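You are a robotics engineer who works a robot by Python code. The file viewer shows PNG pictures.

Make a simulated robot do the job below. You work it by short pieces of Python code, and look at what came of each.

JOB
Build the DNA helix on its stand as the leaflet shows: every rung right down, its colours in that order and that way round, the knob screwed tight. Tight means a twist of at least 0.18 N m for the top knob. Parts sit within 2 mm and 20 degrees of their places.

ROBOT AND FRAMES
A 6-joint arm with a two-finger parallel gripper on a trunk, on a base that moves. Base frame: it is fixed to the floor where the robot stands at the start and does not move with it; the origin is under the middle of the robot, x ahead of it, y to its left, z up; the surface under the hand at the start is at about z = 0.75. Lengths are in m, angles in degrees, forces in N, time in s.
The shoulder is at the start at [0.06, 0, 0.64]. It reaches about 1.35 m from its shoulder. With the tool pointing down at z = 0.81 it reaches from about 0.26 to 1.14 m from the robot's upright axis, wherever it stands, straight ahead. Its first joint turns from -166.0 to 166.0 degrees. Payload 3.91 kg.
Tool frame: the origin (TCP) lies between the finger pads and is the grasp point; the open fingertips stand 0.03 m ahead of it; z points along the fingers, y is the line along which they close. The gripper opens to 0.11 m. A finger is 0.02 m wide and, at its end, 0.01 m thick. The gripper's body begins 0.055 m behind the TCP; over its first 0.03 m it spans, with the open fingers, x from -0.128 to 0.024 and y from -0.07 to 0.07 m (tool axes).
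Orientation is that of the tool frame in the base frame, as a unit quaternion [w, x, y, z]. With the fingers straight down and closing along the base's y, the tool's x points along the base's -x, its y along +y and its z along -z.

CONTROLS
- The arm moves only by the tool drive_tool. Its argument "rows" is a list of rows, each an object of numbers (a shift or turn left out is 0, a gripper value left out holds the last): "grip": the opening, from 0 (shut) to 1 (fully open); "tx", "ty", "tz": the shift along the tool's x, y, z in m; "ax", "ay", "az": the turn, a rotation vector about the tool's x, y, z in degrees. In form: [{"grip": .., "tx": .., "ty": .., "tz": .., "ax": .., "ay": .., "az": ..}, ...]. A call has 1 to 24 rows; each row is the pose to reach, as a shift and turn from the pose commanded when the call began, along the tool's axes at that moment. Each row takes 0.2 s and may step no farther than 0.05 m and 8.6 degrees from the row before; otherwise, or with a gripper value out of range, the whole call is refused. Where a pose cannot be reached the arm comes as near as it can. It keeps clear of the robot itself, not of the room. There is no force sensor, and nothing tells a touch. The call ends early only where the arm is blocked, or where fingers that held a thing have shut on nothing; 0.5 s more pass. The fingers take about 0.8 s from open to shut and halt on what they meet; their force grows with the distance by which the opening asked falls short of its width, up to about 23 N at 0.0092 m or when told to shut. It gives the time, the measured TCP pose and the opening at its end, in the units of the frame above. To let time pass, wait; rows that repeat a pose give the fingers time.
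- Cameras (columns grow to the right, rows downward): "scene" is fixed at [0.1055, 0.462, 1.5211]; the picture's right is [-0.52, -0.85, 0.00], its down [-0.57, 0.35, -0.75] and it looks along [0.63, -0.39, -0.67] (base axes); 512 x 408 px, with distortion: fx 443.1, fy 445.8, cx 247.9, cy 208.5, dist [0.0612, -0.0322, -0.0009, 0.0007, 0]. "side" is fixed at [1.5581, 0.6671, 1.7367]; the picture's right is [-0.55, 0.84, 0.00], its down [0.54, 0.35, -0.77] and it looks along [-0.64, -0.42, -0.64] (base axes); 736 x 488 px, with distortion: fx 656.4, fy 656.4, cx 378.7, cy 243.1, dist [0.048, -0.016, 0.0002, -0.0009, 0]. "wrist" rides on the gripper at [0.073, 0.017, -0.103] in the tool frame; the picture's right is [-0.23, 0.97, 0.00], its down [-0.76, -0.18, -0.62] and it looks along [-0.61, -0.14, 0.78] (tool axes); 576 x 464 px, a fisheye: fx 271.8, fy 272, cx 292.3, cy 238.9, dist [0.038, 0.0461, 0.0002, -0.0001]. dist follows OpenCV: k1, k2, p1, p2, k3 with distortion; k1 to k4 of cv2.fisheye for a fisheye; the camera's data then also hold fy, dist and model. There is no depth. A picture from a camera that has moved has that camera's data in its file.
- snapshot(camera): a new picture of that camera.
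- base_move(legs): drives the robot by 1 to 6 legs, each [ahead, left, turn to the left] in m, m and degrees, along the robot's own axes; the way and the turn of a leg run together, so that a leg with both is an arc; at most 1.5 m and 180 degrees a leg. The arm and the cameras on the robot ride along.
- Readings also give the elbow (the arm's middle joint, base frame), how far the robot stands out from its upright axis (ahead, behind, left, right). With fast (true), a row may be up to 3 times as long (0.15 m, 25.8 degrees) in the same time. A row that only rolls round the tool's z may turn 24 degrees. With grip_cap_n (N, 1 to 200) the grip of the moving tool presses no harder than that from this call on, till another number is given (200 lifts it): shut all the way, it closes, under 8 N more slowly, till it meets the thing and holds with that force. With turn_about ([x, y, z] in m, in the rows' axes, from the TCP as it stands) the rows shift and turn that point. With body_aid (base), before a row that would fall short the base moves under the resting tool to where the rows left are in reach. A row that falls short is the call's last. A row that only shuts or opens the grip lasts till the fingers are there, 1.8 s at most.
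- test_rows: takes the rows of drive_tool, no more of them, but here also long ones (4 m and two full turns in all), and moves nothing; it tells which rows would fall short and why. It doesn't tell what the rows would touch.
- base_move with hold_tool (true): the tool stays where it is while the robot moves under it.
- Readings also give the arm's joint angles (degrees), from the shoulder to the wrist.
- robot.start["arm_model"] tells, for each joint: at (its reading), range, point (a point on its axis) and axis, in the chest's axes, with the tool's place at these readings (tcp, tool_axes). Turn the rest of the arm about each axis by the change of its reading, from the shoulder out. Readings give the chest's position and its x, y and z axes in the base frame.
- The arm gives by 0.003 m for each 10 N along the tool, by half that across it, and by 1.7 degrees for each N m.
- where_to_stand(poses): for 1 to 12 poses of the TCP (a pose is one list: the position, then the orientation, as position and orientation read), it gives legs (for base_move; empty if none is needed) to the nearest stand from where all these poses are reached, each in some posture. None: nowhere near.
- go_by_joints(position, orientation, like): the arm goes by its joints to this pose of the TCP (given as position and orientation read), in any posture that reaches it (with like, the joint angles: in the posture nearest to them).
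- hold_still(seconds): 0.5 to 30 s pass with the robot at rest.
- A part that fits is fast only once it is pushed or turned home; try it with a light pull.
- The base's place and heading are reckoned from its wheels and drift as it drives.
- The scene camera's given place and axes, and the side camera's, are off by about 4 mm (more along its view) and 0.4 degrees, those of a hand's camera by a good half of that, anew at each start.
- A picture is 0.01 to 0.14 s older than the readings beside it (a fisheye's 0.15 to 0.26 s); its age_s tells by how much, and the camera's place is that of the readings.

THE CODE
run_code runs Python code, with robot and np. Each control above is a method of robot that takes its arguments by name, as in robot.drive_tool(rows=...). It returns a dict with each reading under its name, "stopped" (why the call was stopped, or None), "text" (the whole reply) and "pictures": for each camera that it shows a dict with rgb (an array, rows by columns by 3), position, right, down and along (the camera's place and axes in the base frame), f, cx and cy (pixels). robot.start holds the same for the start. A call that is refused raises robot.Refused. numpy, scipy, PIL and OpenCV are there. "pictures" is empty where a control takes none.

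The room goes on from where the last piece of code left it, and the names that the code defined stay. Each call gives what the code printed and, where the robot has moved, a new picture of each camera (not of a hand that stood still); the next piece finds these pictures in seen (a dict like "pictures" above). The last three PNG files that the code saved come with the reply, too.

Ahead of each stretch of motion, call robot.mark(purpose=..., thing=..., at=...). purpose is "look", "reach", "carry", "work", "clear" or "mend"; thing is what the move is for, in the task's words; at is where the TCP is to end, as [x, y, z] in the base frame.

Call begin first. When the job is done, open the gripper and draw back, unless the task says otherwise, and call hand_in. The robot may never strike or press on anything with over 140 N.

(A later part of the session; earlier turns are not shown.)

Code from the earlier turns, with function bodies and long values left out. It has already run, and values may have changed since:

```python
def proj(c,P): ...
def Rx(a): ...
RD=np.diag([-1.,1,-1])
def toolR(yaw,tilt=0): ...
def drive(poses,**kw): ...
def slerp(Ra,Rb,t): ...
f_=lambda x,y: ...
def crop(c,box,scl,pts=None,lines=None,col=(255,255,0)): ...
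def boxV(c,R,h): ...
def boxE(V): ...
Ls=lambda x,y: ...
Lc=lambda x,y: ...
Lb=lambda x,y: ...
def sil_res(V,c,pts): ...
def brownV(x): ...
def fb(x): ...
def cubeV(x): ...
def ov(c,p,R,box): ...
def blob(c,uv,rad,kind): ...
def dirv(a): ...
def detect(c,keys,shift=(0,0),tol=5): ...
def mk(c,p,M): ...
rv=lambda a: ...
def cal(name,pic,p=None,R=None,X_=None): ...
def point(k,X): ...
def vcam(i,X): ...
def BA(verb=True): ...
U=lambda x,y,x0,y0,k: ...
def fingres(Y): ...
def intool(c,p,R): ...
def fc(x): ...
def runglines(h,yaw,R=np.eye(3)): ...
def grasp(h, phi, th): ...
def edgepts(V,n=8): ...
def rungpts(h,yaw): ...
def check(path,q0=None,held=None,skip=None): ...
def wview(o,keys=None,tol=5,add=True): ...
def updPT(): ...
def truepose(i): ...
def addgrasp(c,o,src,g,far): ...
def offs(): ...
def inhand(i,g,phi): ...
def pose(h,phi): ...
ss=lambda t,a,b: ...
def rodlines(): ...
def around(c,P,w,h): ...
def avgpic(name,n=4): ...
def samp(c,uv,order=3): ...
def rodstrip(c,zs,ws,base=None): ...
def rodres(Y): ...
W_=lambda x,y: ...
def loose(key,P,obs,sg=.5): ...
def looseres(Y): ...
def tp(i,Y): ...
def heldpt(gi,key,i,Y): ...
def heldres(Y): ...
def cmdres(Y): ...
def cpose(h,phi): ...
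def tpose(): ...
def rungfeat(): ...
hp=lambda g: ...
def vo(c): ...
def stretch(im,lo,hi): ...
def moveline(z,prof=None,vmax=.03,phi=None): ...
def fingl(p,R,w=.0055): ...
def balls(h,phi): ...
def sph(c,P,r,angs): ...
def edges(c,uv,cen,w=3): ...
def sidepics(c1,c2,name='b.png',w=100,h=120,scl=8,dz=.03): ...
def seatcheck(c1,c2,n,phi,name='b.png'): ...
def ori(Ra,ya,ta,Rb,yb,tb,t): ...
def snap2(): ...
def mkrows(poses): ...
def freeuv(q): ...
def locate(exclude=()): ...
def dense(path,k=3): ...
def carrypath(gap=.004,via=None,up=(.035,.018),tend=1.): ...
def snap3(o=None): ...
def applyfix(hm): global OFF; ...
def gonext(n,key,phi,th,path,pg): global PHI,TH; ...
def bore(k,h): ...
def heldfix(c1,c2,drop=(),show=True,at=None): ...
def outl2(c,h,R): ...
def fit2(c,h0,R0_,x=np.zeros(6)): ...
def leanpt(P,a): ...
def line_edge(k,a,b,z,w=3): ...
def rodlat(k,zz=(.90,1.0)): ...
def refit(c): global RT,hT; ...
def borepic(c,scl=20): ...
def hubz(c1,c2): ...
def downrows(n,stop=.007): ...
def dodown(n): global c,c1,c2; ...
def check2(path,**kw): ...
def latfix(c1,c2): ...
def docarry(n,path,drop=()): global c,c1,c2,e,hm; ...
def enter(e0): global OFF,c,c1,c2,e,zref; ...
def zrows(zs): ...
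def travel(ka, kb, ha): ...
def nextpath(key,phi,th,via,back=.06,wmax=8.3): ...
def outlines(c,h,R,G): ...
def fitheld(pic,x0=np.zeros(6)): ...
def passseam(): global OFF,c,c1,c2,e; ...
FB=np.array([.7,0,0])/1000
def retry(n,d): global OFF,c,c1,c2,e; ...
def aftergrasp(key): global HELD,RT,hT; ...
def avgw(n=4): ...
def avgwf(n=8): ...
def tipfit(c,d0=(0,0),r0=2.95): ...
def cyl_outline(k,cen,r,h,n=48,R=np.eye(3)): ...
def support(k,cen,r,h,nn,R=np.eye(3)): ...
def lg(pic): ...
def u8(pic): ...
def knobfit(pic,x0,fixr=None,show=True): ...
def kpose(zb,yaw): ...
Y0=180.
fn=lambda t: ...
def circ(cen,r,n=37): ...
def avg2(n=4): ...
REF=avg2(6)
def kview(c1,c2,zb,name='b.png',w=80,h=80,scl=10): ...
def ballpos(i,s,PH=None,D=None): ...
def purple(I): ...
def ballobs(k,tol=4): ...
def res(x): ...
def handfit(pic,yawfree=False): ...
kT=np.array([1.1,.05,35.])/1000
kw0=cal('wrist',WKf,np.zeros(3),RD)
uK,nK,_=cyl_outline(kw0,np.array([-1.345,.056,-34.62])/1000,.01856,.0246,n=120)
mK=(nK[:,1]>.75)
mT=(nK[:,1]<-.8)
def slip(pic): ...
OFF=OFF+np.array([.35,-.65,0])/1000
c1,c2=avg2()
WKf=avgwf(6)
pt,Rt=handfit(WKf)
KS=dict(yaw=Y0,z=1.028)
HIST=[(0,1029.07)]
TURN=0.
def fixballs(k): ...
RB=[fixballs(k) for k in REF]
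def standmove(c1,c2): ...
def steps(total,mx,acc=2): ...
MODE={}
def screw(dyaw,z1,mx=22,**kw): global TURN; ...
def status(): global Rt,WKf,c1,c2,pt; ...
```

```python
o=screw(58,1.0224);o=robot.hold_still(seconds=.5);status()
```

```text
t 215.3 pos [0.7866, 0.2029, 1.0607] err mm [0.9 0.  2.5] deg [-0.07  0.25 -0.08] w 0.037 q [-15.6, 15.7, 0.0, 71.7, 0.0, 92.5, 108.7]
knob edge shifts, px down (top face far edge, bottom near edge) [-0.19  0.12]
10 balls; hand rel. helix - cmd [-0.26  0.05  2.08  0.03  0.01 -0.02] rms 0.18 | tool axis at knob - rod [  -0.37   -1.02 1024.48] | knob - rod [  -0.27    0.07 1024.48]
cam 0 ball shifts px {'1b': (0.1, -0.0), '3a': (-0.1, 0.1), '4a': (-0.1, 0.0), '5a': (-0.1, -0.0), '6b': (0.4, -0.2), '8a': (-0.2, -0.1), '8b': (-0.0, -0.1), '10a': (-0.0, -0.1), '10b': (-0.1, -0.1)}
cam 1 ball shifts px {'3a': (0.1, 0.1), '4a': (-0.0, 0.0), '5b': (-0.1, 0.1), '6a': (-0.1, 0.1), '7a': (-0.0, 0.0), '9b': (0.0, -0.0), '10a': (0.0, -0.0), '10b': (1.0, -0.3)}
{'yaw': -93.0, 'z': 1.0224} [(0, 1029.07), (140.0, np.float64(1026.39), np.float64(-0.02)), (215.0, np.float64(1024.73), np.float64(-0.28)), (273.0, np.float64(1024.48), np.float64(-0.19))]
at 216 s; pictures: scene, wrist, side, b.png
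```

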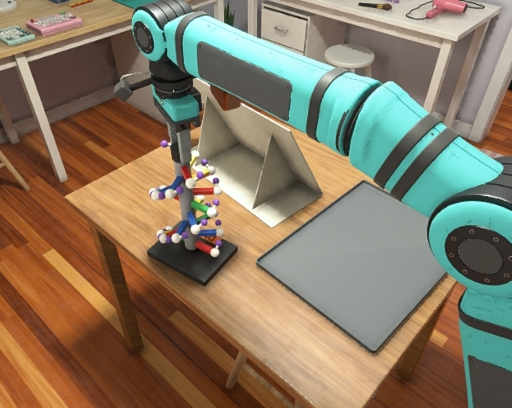

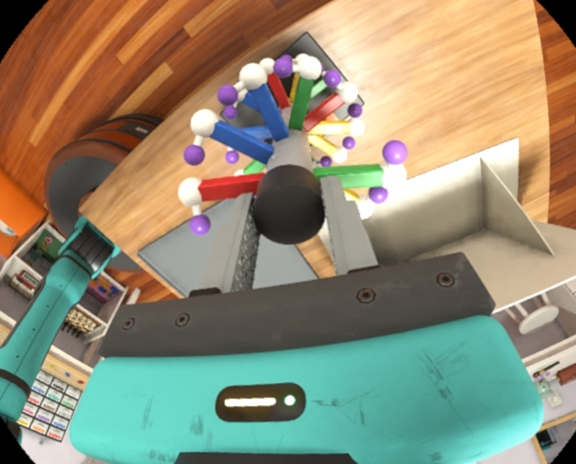

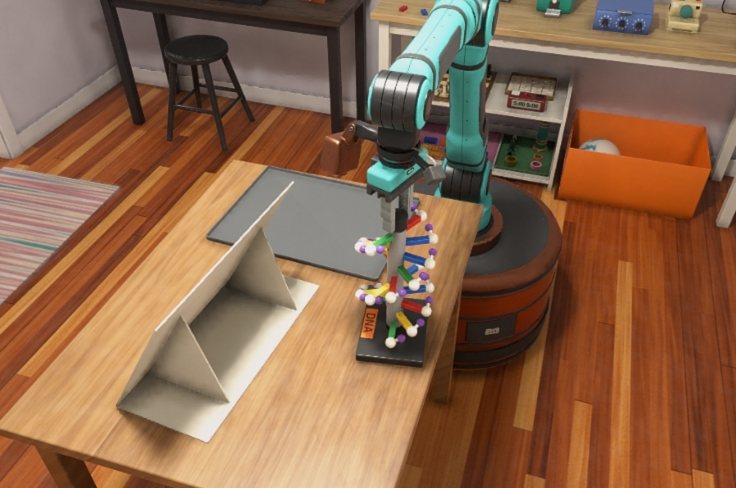

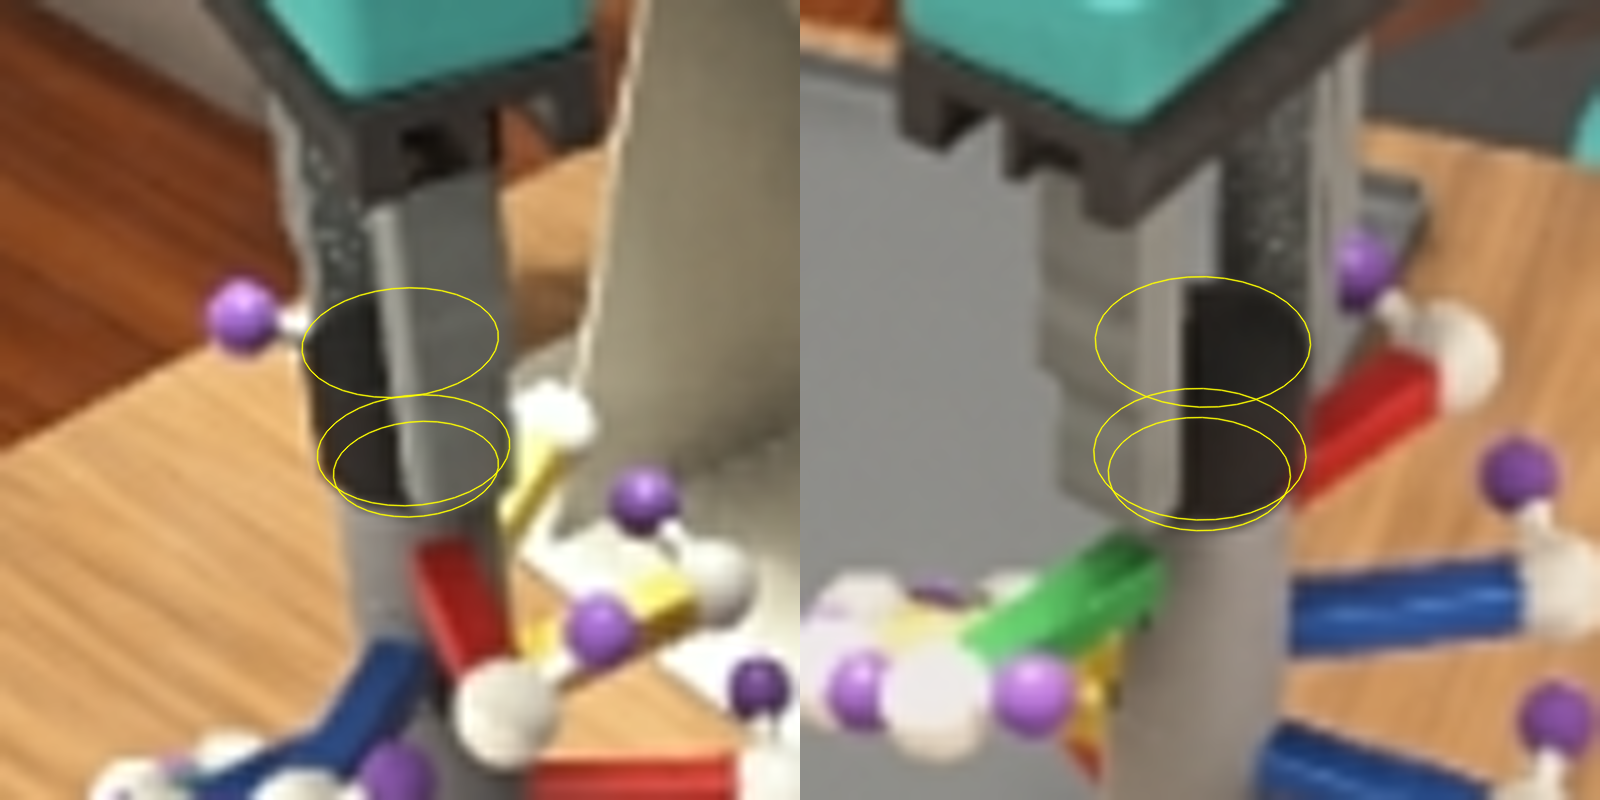

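```python
o=screw(58,1.0226);o=robot.hold_still(seconds=.5);status()
```

```text
t 217.1 pos [0.785, 0.2037, 1.0599] err mm [0.2 0.2 1.5] deg [-0.03  0.11 -0.15] w 0.037 q [-15.7, 15.6, 0.0, 71.9, 0.1, 92.4, 166.7]
knob edge shifts, px down (top face far edge, bottom near edge) [-0.28  0.11]
11 balls; hand rel. helix - cmd [-0.35 -0.15  1.64  0.05 -0.02  0.02] rms 0.23 | tool axis at knob - rod [  -1.33   -0.61 1024.24] | knob - rod [  -0.34   -0.12 1024.24]
cam 0 ball shifts px {'1b': (-0.0, 0.0), '3a': (-0.1, 0.1), '4a': (-0.1, 0.1), '5a': (-0.0, -0.0), '6b': (-0.0, 0.0), '7b': (-0.0, 0.0), '8a': (-0.2, -0.0), '8b': (-0.0, -0.0), '10b': (-0.1, -0.1)}
cam 1 ball shifts px {'3a': (0.2, -0.0), '4a': (-0.1, -0.0), '5b': (-0.0, 0.0), '6a': (-0.1, 0.1), '7a': (-0.1, 0.0), '9b': (0.0, 0.0), '10a': (0.1, 0.0)}
{'yaw': -151.0, 'z': 1.0226} [(0, 1029.07), (140.0, np.float64(1026.39), np.float64(-0.02)), (215.0, np.float64(1024.73), np.float64(-0.28)), (273.0, np.float64(1024.48), np.float64(-0.19)), (331.0, np.float64(1024.24), np.float64(-0.28))]
at 218 s; pictures: scene, wrist, side, b.png
```

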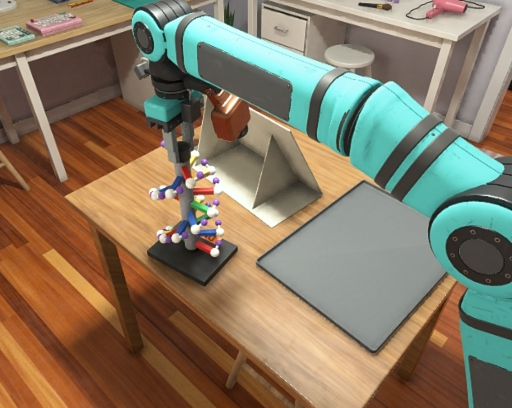

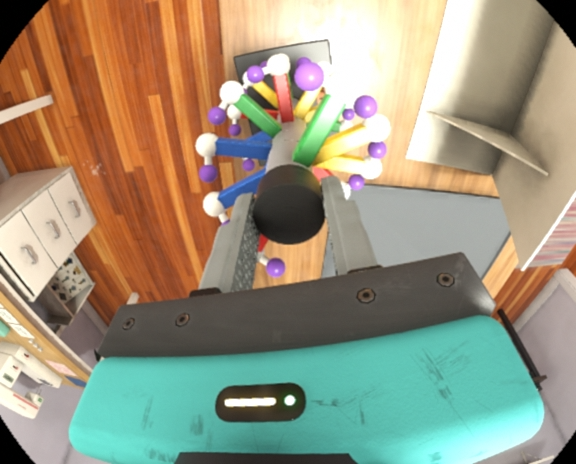

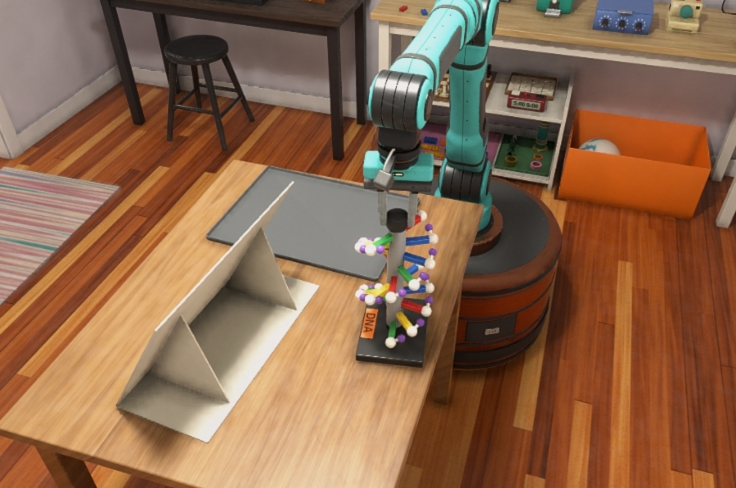

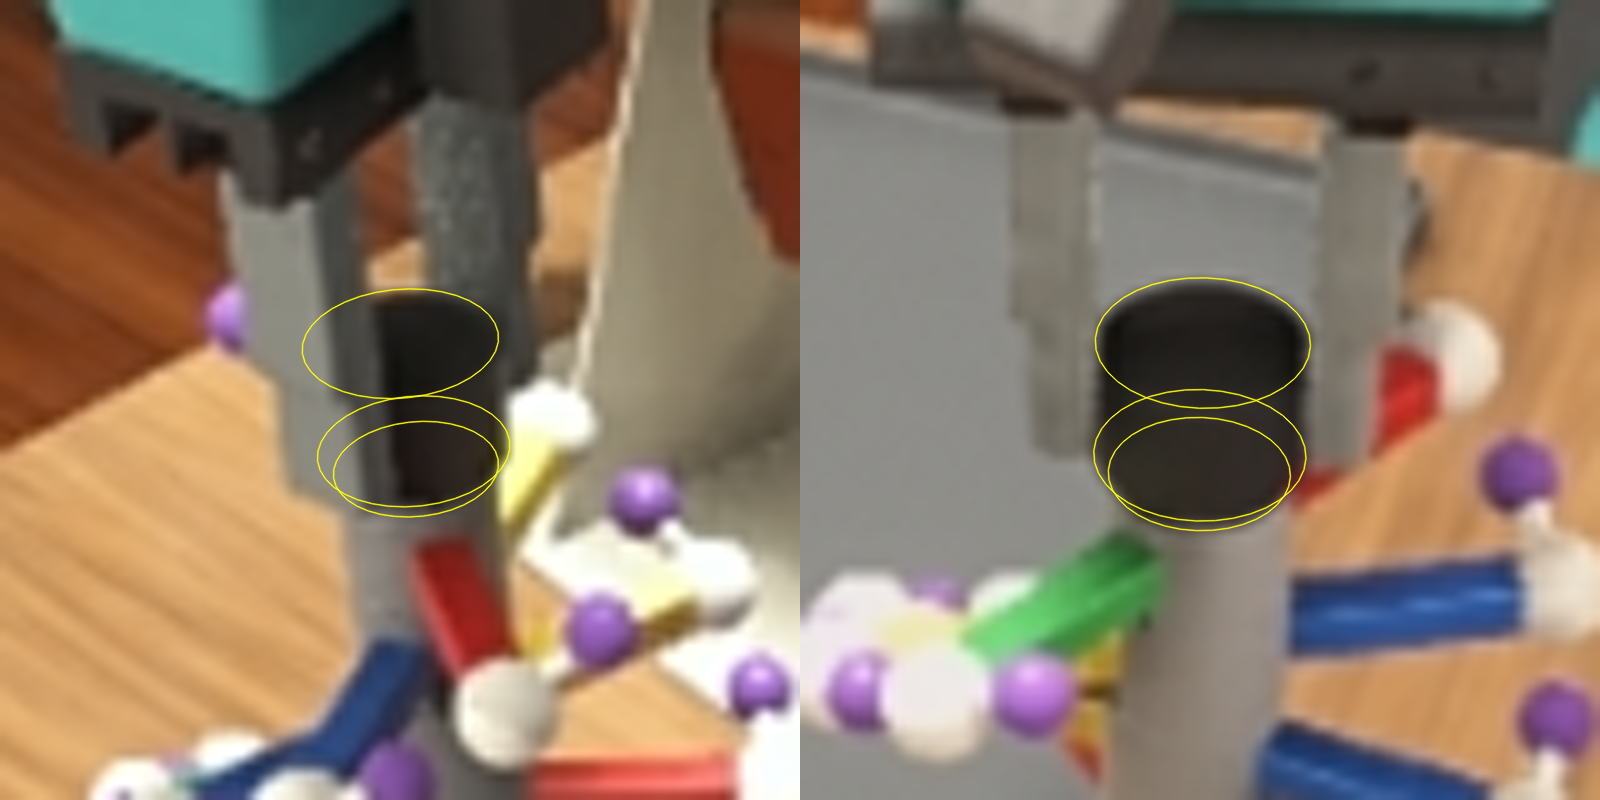

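```python
def regrip(zk,yaw1=180.,**kw):
    global kT
    p0,R0=kpose(zk,KS['yaw']);kT=np.array([0,0,kT[2]]);p1,_=kpose(zk,yaw1)
    path=[(p0,R0,None),(p0,R0,.45)]+[(p0+(p1-p0)*min(1,2*s),toolR(KS['yaw']+(yaw1-KS['yaw'])*s,0),None) for s in steps(yaw1-KS['yaw'],23)]
    path+=[(*path[-1][:2],0.)]
    robot.mark(purpose='work',thing='top knob',at=p1.tolist())
    o=drive(path,**kw);KS.update(yaw=yaw1,z=zk);return o
o=regrip(1.0239);status()
```

```text
t 222.8 pos [0.788, 0.204, 1.0599] err mm [2.2 0.  0.2] deg [0.   0.11 0.11] w 0.0375 q [-15.7, 15.8, 0.0, 71.6, 0.0, 92.5, -164.4]
knob edge shifts, px down (top face far edge, bottom near edge) [2.55 3.64]
10 balls; hand rel. helix - cmd [ 0.66 -0.1   0.05 -0.02  0.01  0.25] rms 0.36 | tool axis at knob - rod [   0.65   -0.11 1023.95] | knob - rod [   0.65   -0.11 1023.95]
cam 0 ball shifts px {'1b': (-0.0, 0.0), '3a': (-0.1, 0.1), '4a': (-0.1, 0.1), '5a': (-0.0, -0.0), '6b': (-0.0, -0.0), '7b': (-0.0, -0.0), '8a': (-0.2, -0.0), '8b': (0.0, -0.0), '10b': (-0.2, -0.1)}
cam 1 ball shifts px {'3a': (0.1, 0.1), '4a': (-0.0, -0.0), '5b': (-0.0, 0.1), '6a': (-0.0, 0.0), '7a': (-0.0, -0.0), '9b': (0.0, -0.0), '10a': (0.1, -0.2)}
{'yaw': 180.0, 'z': 1.0239} [(0, 1029.07), (140.0, np.float64(1026.39), np.float64(-0.02)), (215.0, np.float64(1024.73), np.float64(-0.28)), (273.0, np.float64(1024.48), np.float64(-0.19)), (331.0, np.float64(1024.24), np.float64(-0.28)), (331.0, np.float64(1023.95), np.float64(2.55))]
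at 223 s; pictures: scene, wrist, side, b.png
```

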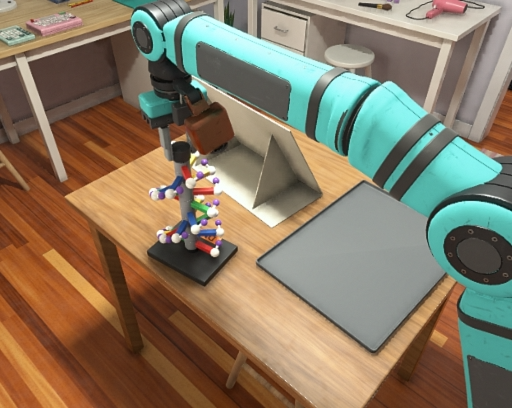

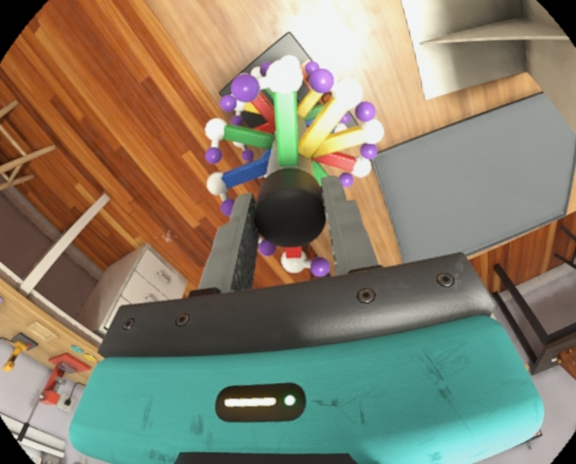

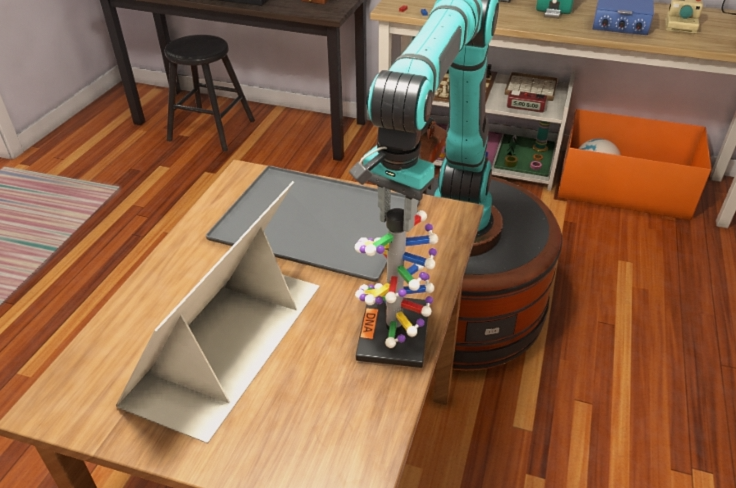

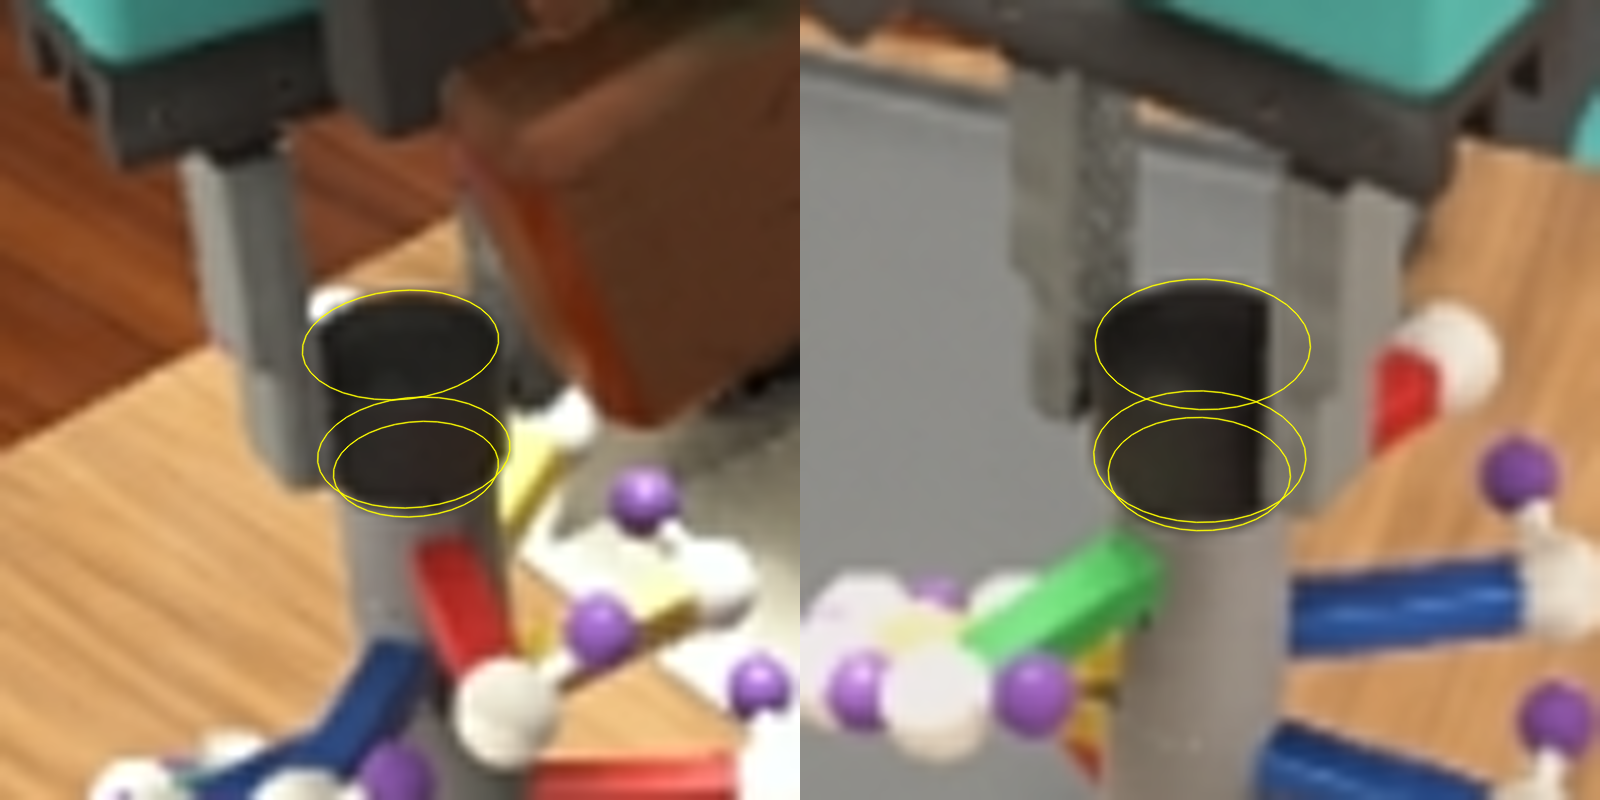

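```python
kT=np.array([-.55,0,34.75])/1000;OFF[0]+=.00045;KS['z']=1.02415
kw0=cal('wrist',WKf,np.zeros(3),RD);uK,nK,_=cyl_outline(kw0,np.array([.35,.056,-34.4])/1000,.01856,.0246,n=120);mK=(nK[:,1]>.75);mT=(nK[:,1]<-.8);slip(WKf)
o=screw(130,1.0226,grip_cap_n=4.5);o=robot.hold_still(seconds=.5);status()
```

```text
knob edge shifts, px down (top face far edge, bottom near edge) [0.08 0.87]
t 224.7 pos [0.7851, 0.2032, 1.0598] err mm [ 0.1 -0.4  1.6] deg [ 0.01  0.26 -0.46] w 0.0378 q [-15.7, 15.7, 0.0, 71.8, 0.0, 92.5, -33.9]
knob edge shifts, px down (top face far edge, bottom near edge) [0.06 0.67]
10 balls; hand rel. helix - cmd [-0.53 -0.23  1.26  0.01  0.34 -0.31] rms 0.29 | tool axis at knob - rod [  -1.09   -0.64 1023.87] | knob - rod [  -0.73   -0.22 1023.86]
cam 0 ball shifts px {'1b': (-0.0, 0.1), '3a': (-0.1, 0.1), '4a': (-0.1, 0.1), '5a': (-0.1, 0.0), '6b': (-0.0, 0.0), '7b': (-0.0, -0.0), '8a': (-0.2, -0.0), '8b': (0.0, -0.0), '10a': (0.1, -0.1), '10b': (-0.2, -0.0)}
cam 1 ball shifts px {'3a': (0.2, 0.1), '4a': (-0.0, 0.1), '5b': (-0.0, 0.0), '6a': (-0.1, 0.0), '7a': (-0.0, 0.1), '9b': (0.0, 0.0), '10a': (0.1, -0.0)}
{'yaw': 50.0, 'z': 1.0226} [(0, 1029.07), (140.0, np.float64(1026.39), np.float64(-0.02)), (215.0, np.float64(1024.73), np.float64(-0.28)), (273.0, np.float64(1024.48), np.float64(-0.19)), (331.0, np.float64(1024.24), np.float64(-0.28)), (331.0, np.float64(1023.95), np.float64(2.55)), (461.0, np.float64(1023.86), np.float64(0.06))]
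at 225 s; pictures: scene, wrist, side, b.png
```

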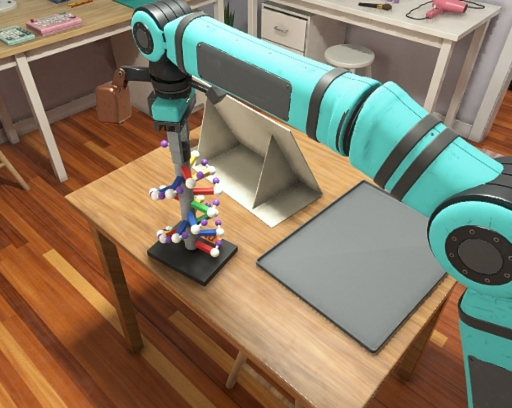

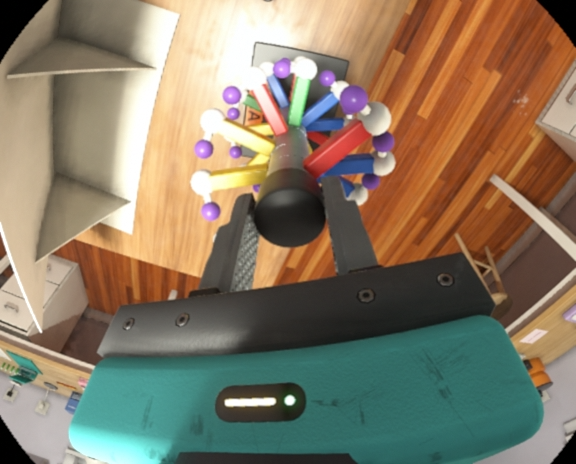

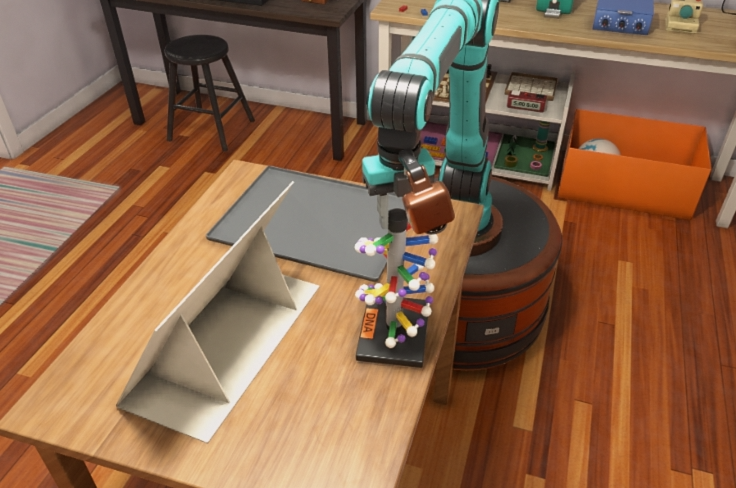

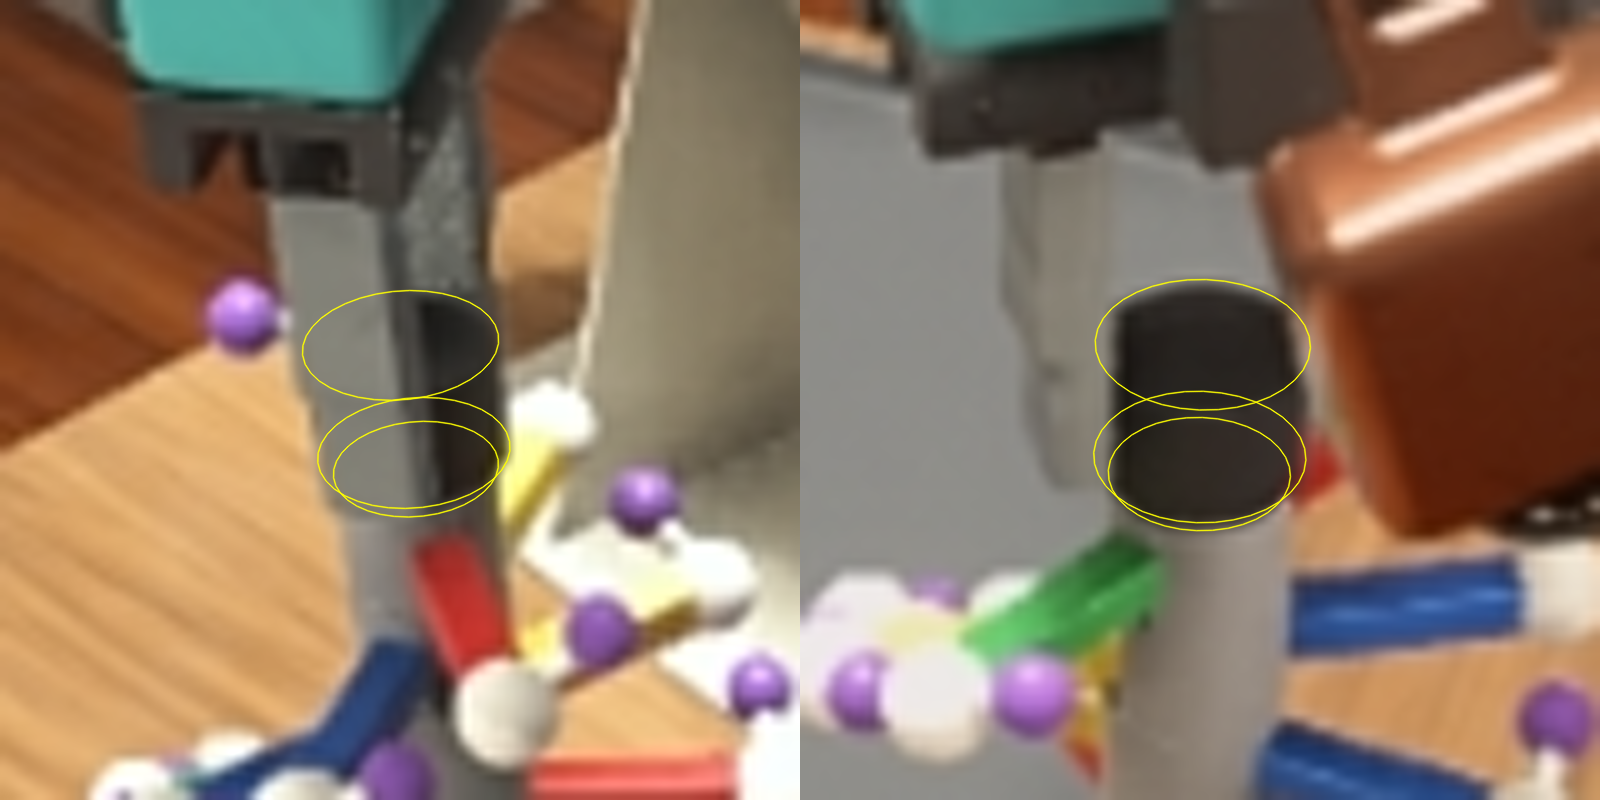

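```python
OFF[0]-=.0003
o=screw(110,1.0222);o=robot.hold_still(seconds=.5);status()
```

```text
t 226.9 pos [0.7854, 0.2045, 1.0593] err mm [0.  0.  1.5] deg [ 0.    0.   -0.26] w 0.0378 q [-15.8, 15.6, 0.0, 72.0, 0.0, 92.2, 76.0]
knob edge shifts, px down (top face far edge, bottom near edge) [-0.12  0.4 ]
10 balls; hand rel. helix - cmd [-0.81  0.09  1.2   0.18 -0.3  -0.09] rms 0.19 | tool axis at knob - rod [  -0.9     0.68 1023.4 ] | knob - rod [  -0.63    0.2  1023.4 ]
cam 0 ball shifts px {'1b': (-0.0, 0.0), '2b': (-0.0, 0.0), '3a': (-0.1, 0.2), '4a': (-0.2, 0.1), '5a': (-0.1, -0.0), '6b': (0.5, -0.2), '7b': (-0.0, -0.0), '8a': (-0.2, -0.0), '8b': (0.0, 0.1), '10b': (-0.2, -0.1)}
cam 1 ball shifts px {'3a': (0.1, 0.1), '4a': (0.0, 0.0), '5b': (-0.0, 0.0), '6a': (-0.1, 0.1), '7a': (0.0, 0.0), '10a': (0.1, 0.0), '10b': (0.2, -0.3)}
{'yaw': -60.0, 'z': 1.0222} [(0, 1029.07), (140.0, np.float64(1026.39), np.float64(-0.02)), (215.0, np.float64(1024.73), np.float64(-0.28)), (273.0, np.float64(1024.48), np.float64(-0.19)), (331.0, np.float64(1024.24), np.float64(-0.28)), (331.0, np.float64(1023.95), np.float64(2.55)), (461.0, np.float64(1023.86), np.float64(0.06)), (571.0, np.float64(1023.4), np.float64(-0.12))]
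at 227 s; pictures: scene, wrist, side, b.png
```

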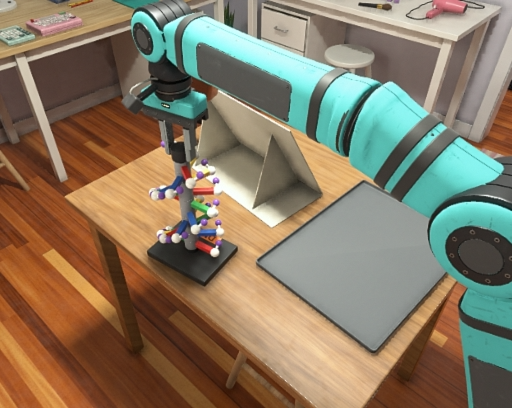

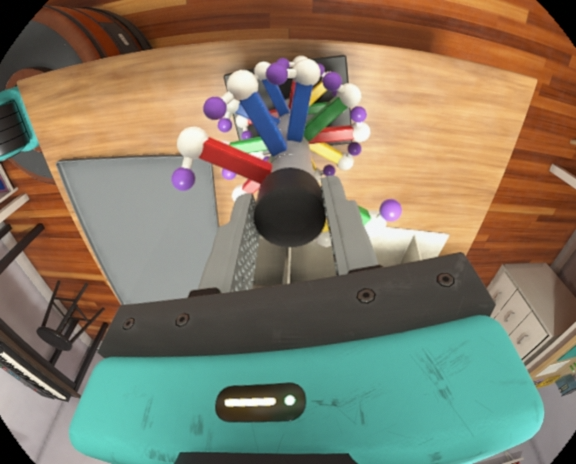

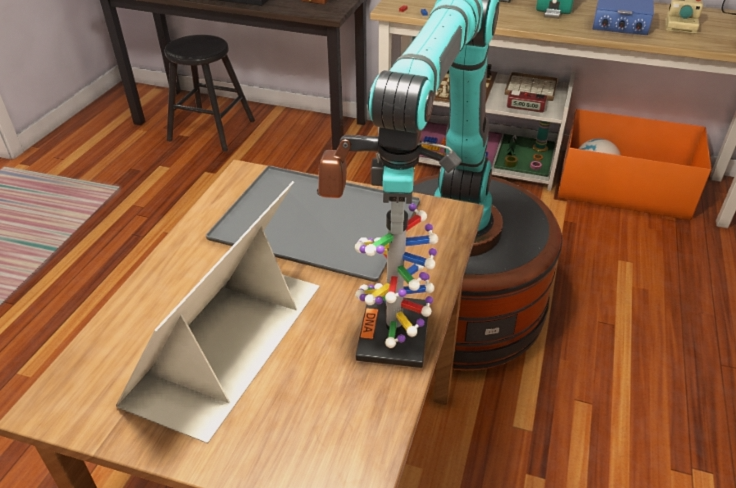

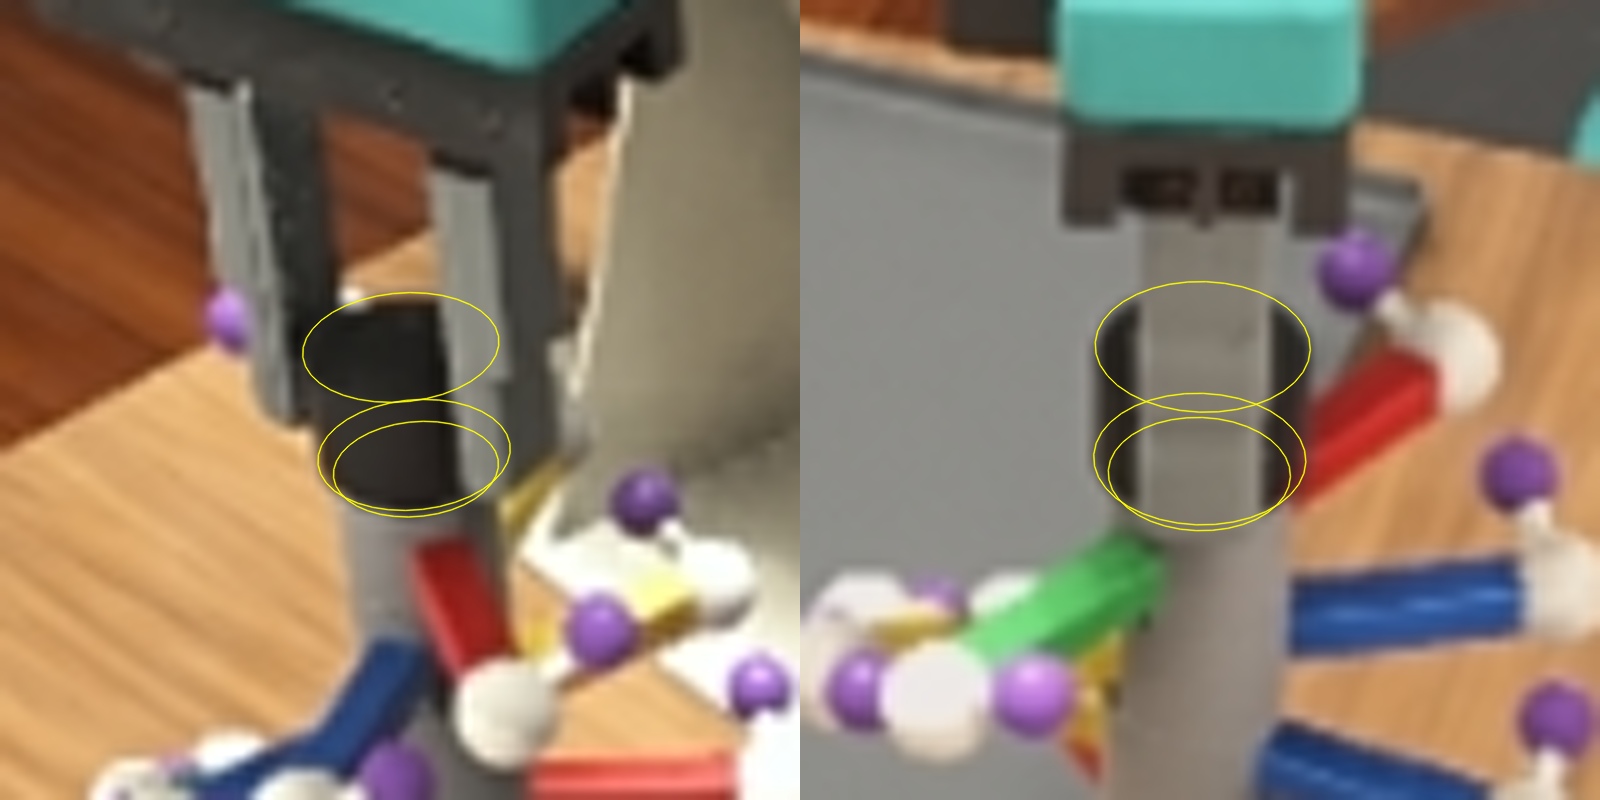

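```python
o=screw(91,1.0219);o=robot.hold_still(seconds=.5);status()
```

```text
t 229.1 pos [0.7862, 0.2047, 1.0593] err mm [0.1 0.5 1.8] deg [-0.14  0.08 -0.29] w 0.0378 q [-15.8, 15.8, 0.0, 71.8, -0.1, 92.4, 167.0]
knob edge shifts, px down (top face far edge, bottom near edge) [-0.12  0.35]
11 balls; hand rel. helix - cmd [-0.24 -0.02  1.24 -0.05 -0.02 -0.11] rms 0.27 | tool axis at knob - rod [   0.25    0.22 1023.14] | knob - rod [  -0.23   -0.05 1023.14]
cam 0 ball shifts px {'1b': (-0.0, 0.0), '3a': (-0.1, 0.1), '4a': (-0.1, 0.0), '5a': (-0.1, -0.0), '6b': (-0.0, 0.0), '7b': (-0.0, -0.0), '8a': (-0.2, -0.0), '8b': (-0.0, -0.0), '10b': (-0.1, -0.1)}
cam 1 ball shifts px {'3a': (0.2, -0.0), '4a': (-0.0, 0.0), '5b': (-0.0, 0.0), '6a': (-0.1, 0.1), '7a': (-0.0, 0.0), '9b': (-0.0, 0.0), '10a': (0.1, -0.0)}
{'yaw': -151.0, 'z': 1.0219} [(0, 1029.07), (140.0, np.float64(1026.39), np.float64(-0.02)), (215.0, np.float64(1024.73), np.float64(-0.28)), (273.0, np.float64(1024.48), np.float64(-0.19)), (331.0, np.float64(1024.24), np.float64(-0.28)), (331.0, np.float64(1023.95), np.float64(2.55)), (461.0, np.float64(1023.86), np.float64(0.06)), (571.0, np.float64(1023.4), np.float64(-0.12)), (662.0, np.float64(1023.14), np.float64(-0.12))]
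at 230 s; pictures: scene, wrist, side, b.png
```

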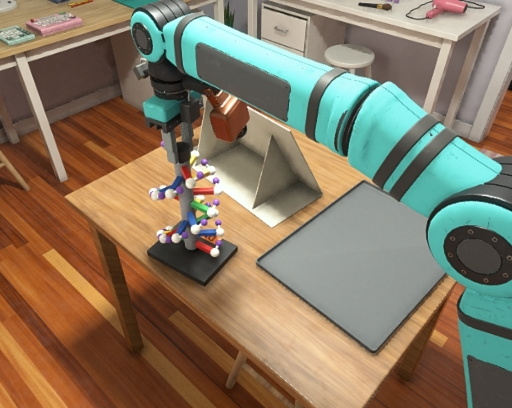

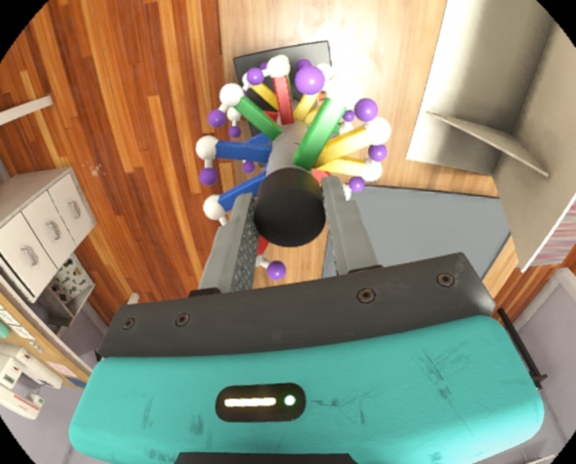

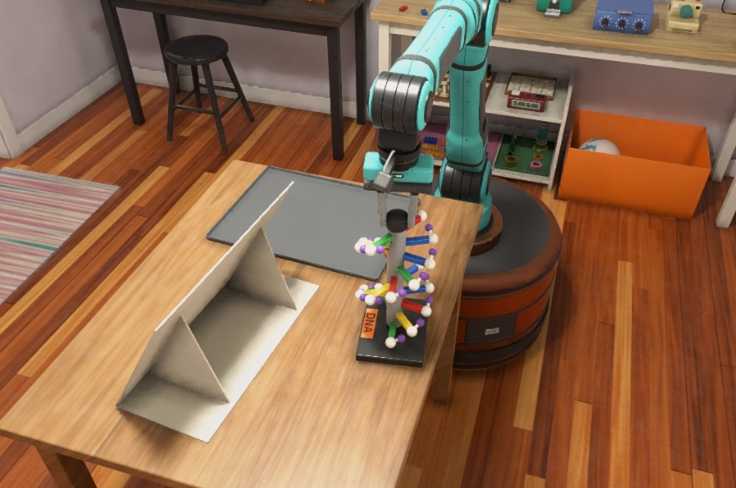

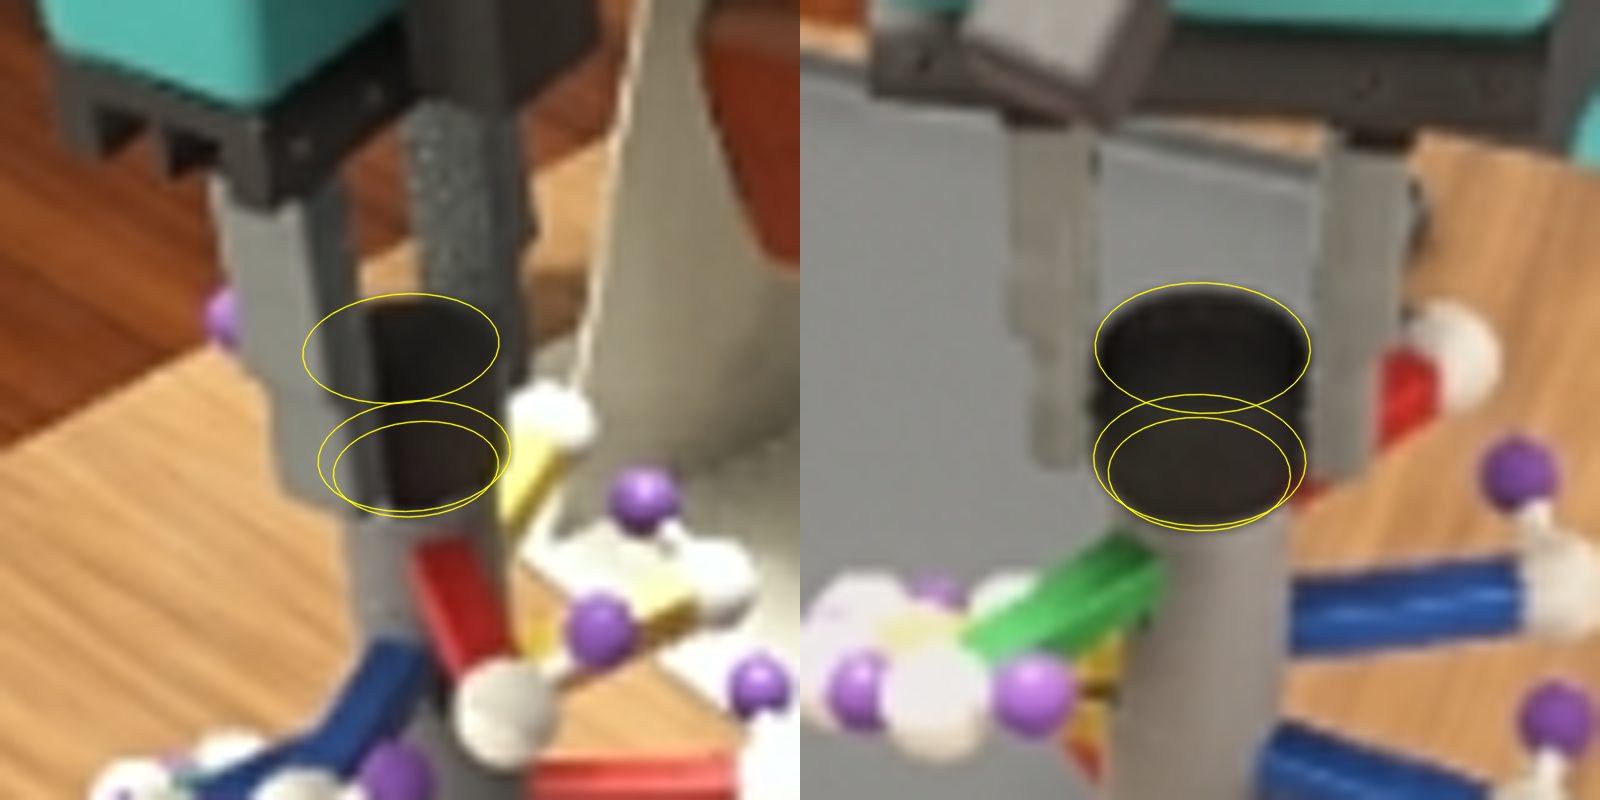

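```python
def regrip(zk,yaw1=180.,dx=0,**kw):
    global kT
    p0,R0=kpose(zk,KS['yaw']);kT=np.array([0,0,kT[2]]);OFF[0]+=dx;p1,_=kpose(zk,yaw1)
    path=[(p0,R0,None),(p0,R0,.45)]+[(p0+(p1-p0)*min(1,2*s),toolR(KS['yaw']+(yaw1-KS['yaw'])*s,0),None) for s in steps(yaw1-KS['yaw'],23)]
    path[-1]=(*path[-1][:2],.39);path+=[(*path[-1][:2],0.)]
    robot.mark(purpose='work',thing='top knob',at=p1.tolist())
    o=drive(path,**kw);KS.update(yaw=yaw1,z=zk);return o
def status():
    global c1,c2,WKf,pt,Rt,SL
    c1,c2=avg2(3);WKf=avgwf(4);SL=slip(WKf);pt,Rt=handfit(WKf);standmove(c1,c2);z=(pt+Rt@kT)[2];HIST.append((TURN,round(float(z)*1000,2),round(float(SL[0]),2)));kview(c1,c2,z);print(KS,HIST[-3:],OFF)
o=regrip(1.0231,dx=.0004);status()
```

```text
t 235.0 pos [0.7859, 0.2044, 1.0596] err mm [0.6 0.4 0.9] deg [0.   0.11 0.  ] w 0.0373 q [-15.7, 15.7, 0.0, 71.8, 0.1, 92.4, -164.4]
knob edge shifts, px down (top face far edge, bottom near edge) [-0.95 -0.54]
11 balls; hand rel. helix - cmd [-0.15 -0.11 -0.07  0.06  0.09  0.2 ] rms 0.35 | tool axis at knob - rod [  -0.2    -0.07 1023.03] | knob - rod [  -0.2    -0.07 1023.03]
cam 0 ball shifts px {'1b': (-0.0, 0.0), '3a': (-0.1, 0.1), '4a': (-0.1, 0.1), '5a': (-0.1, -0.0), '6b': (-0.0, -0.0), '7b': (-0.0, -0.0), '8a': (-0.2, -0.0), '8b': (0.0, -0.0), '10b': (-0.2, -0.1)}
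cam 1 ball shifts px {'3a': (0.1, 0.1), '4a': (-0.0, -0.0), '5b': (-0.0, 0.1), '6a': (-0.1, 0.0), '7a': (-0.0, -0.0), '9b': (0.0, -0.0), '10a': (0.1, -0.2)}
{'yaw': 180.0, 'z': 1.0231} [(571.0, np.float64(1023.4), np.float64(-0.12)), (662.0, np.float64(1023.14), np.float64(-0.12)), (662.0, 1023.03, -0.95)] [-0.0005 -0.0003 -0.0008]
at 235 s; pictures: scene, wrist, side, b.png
```

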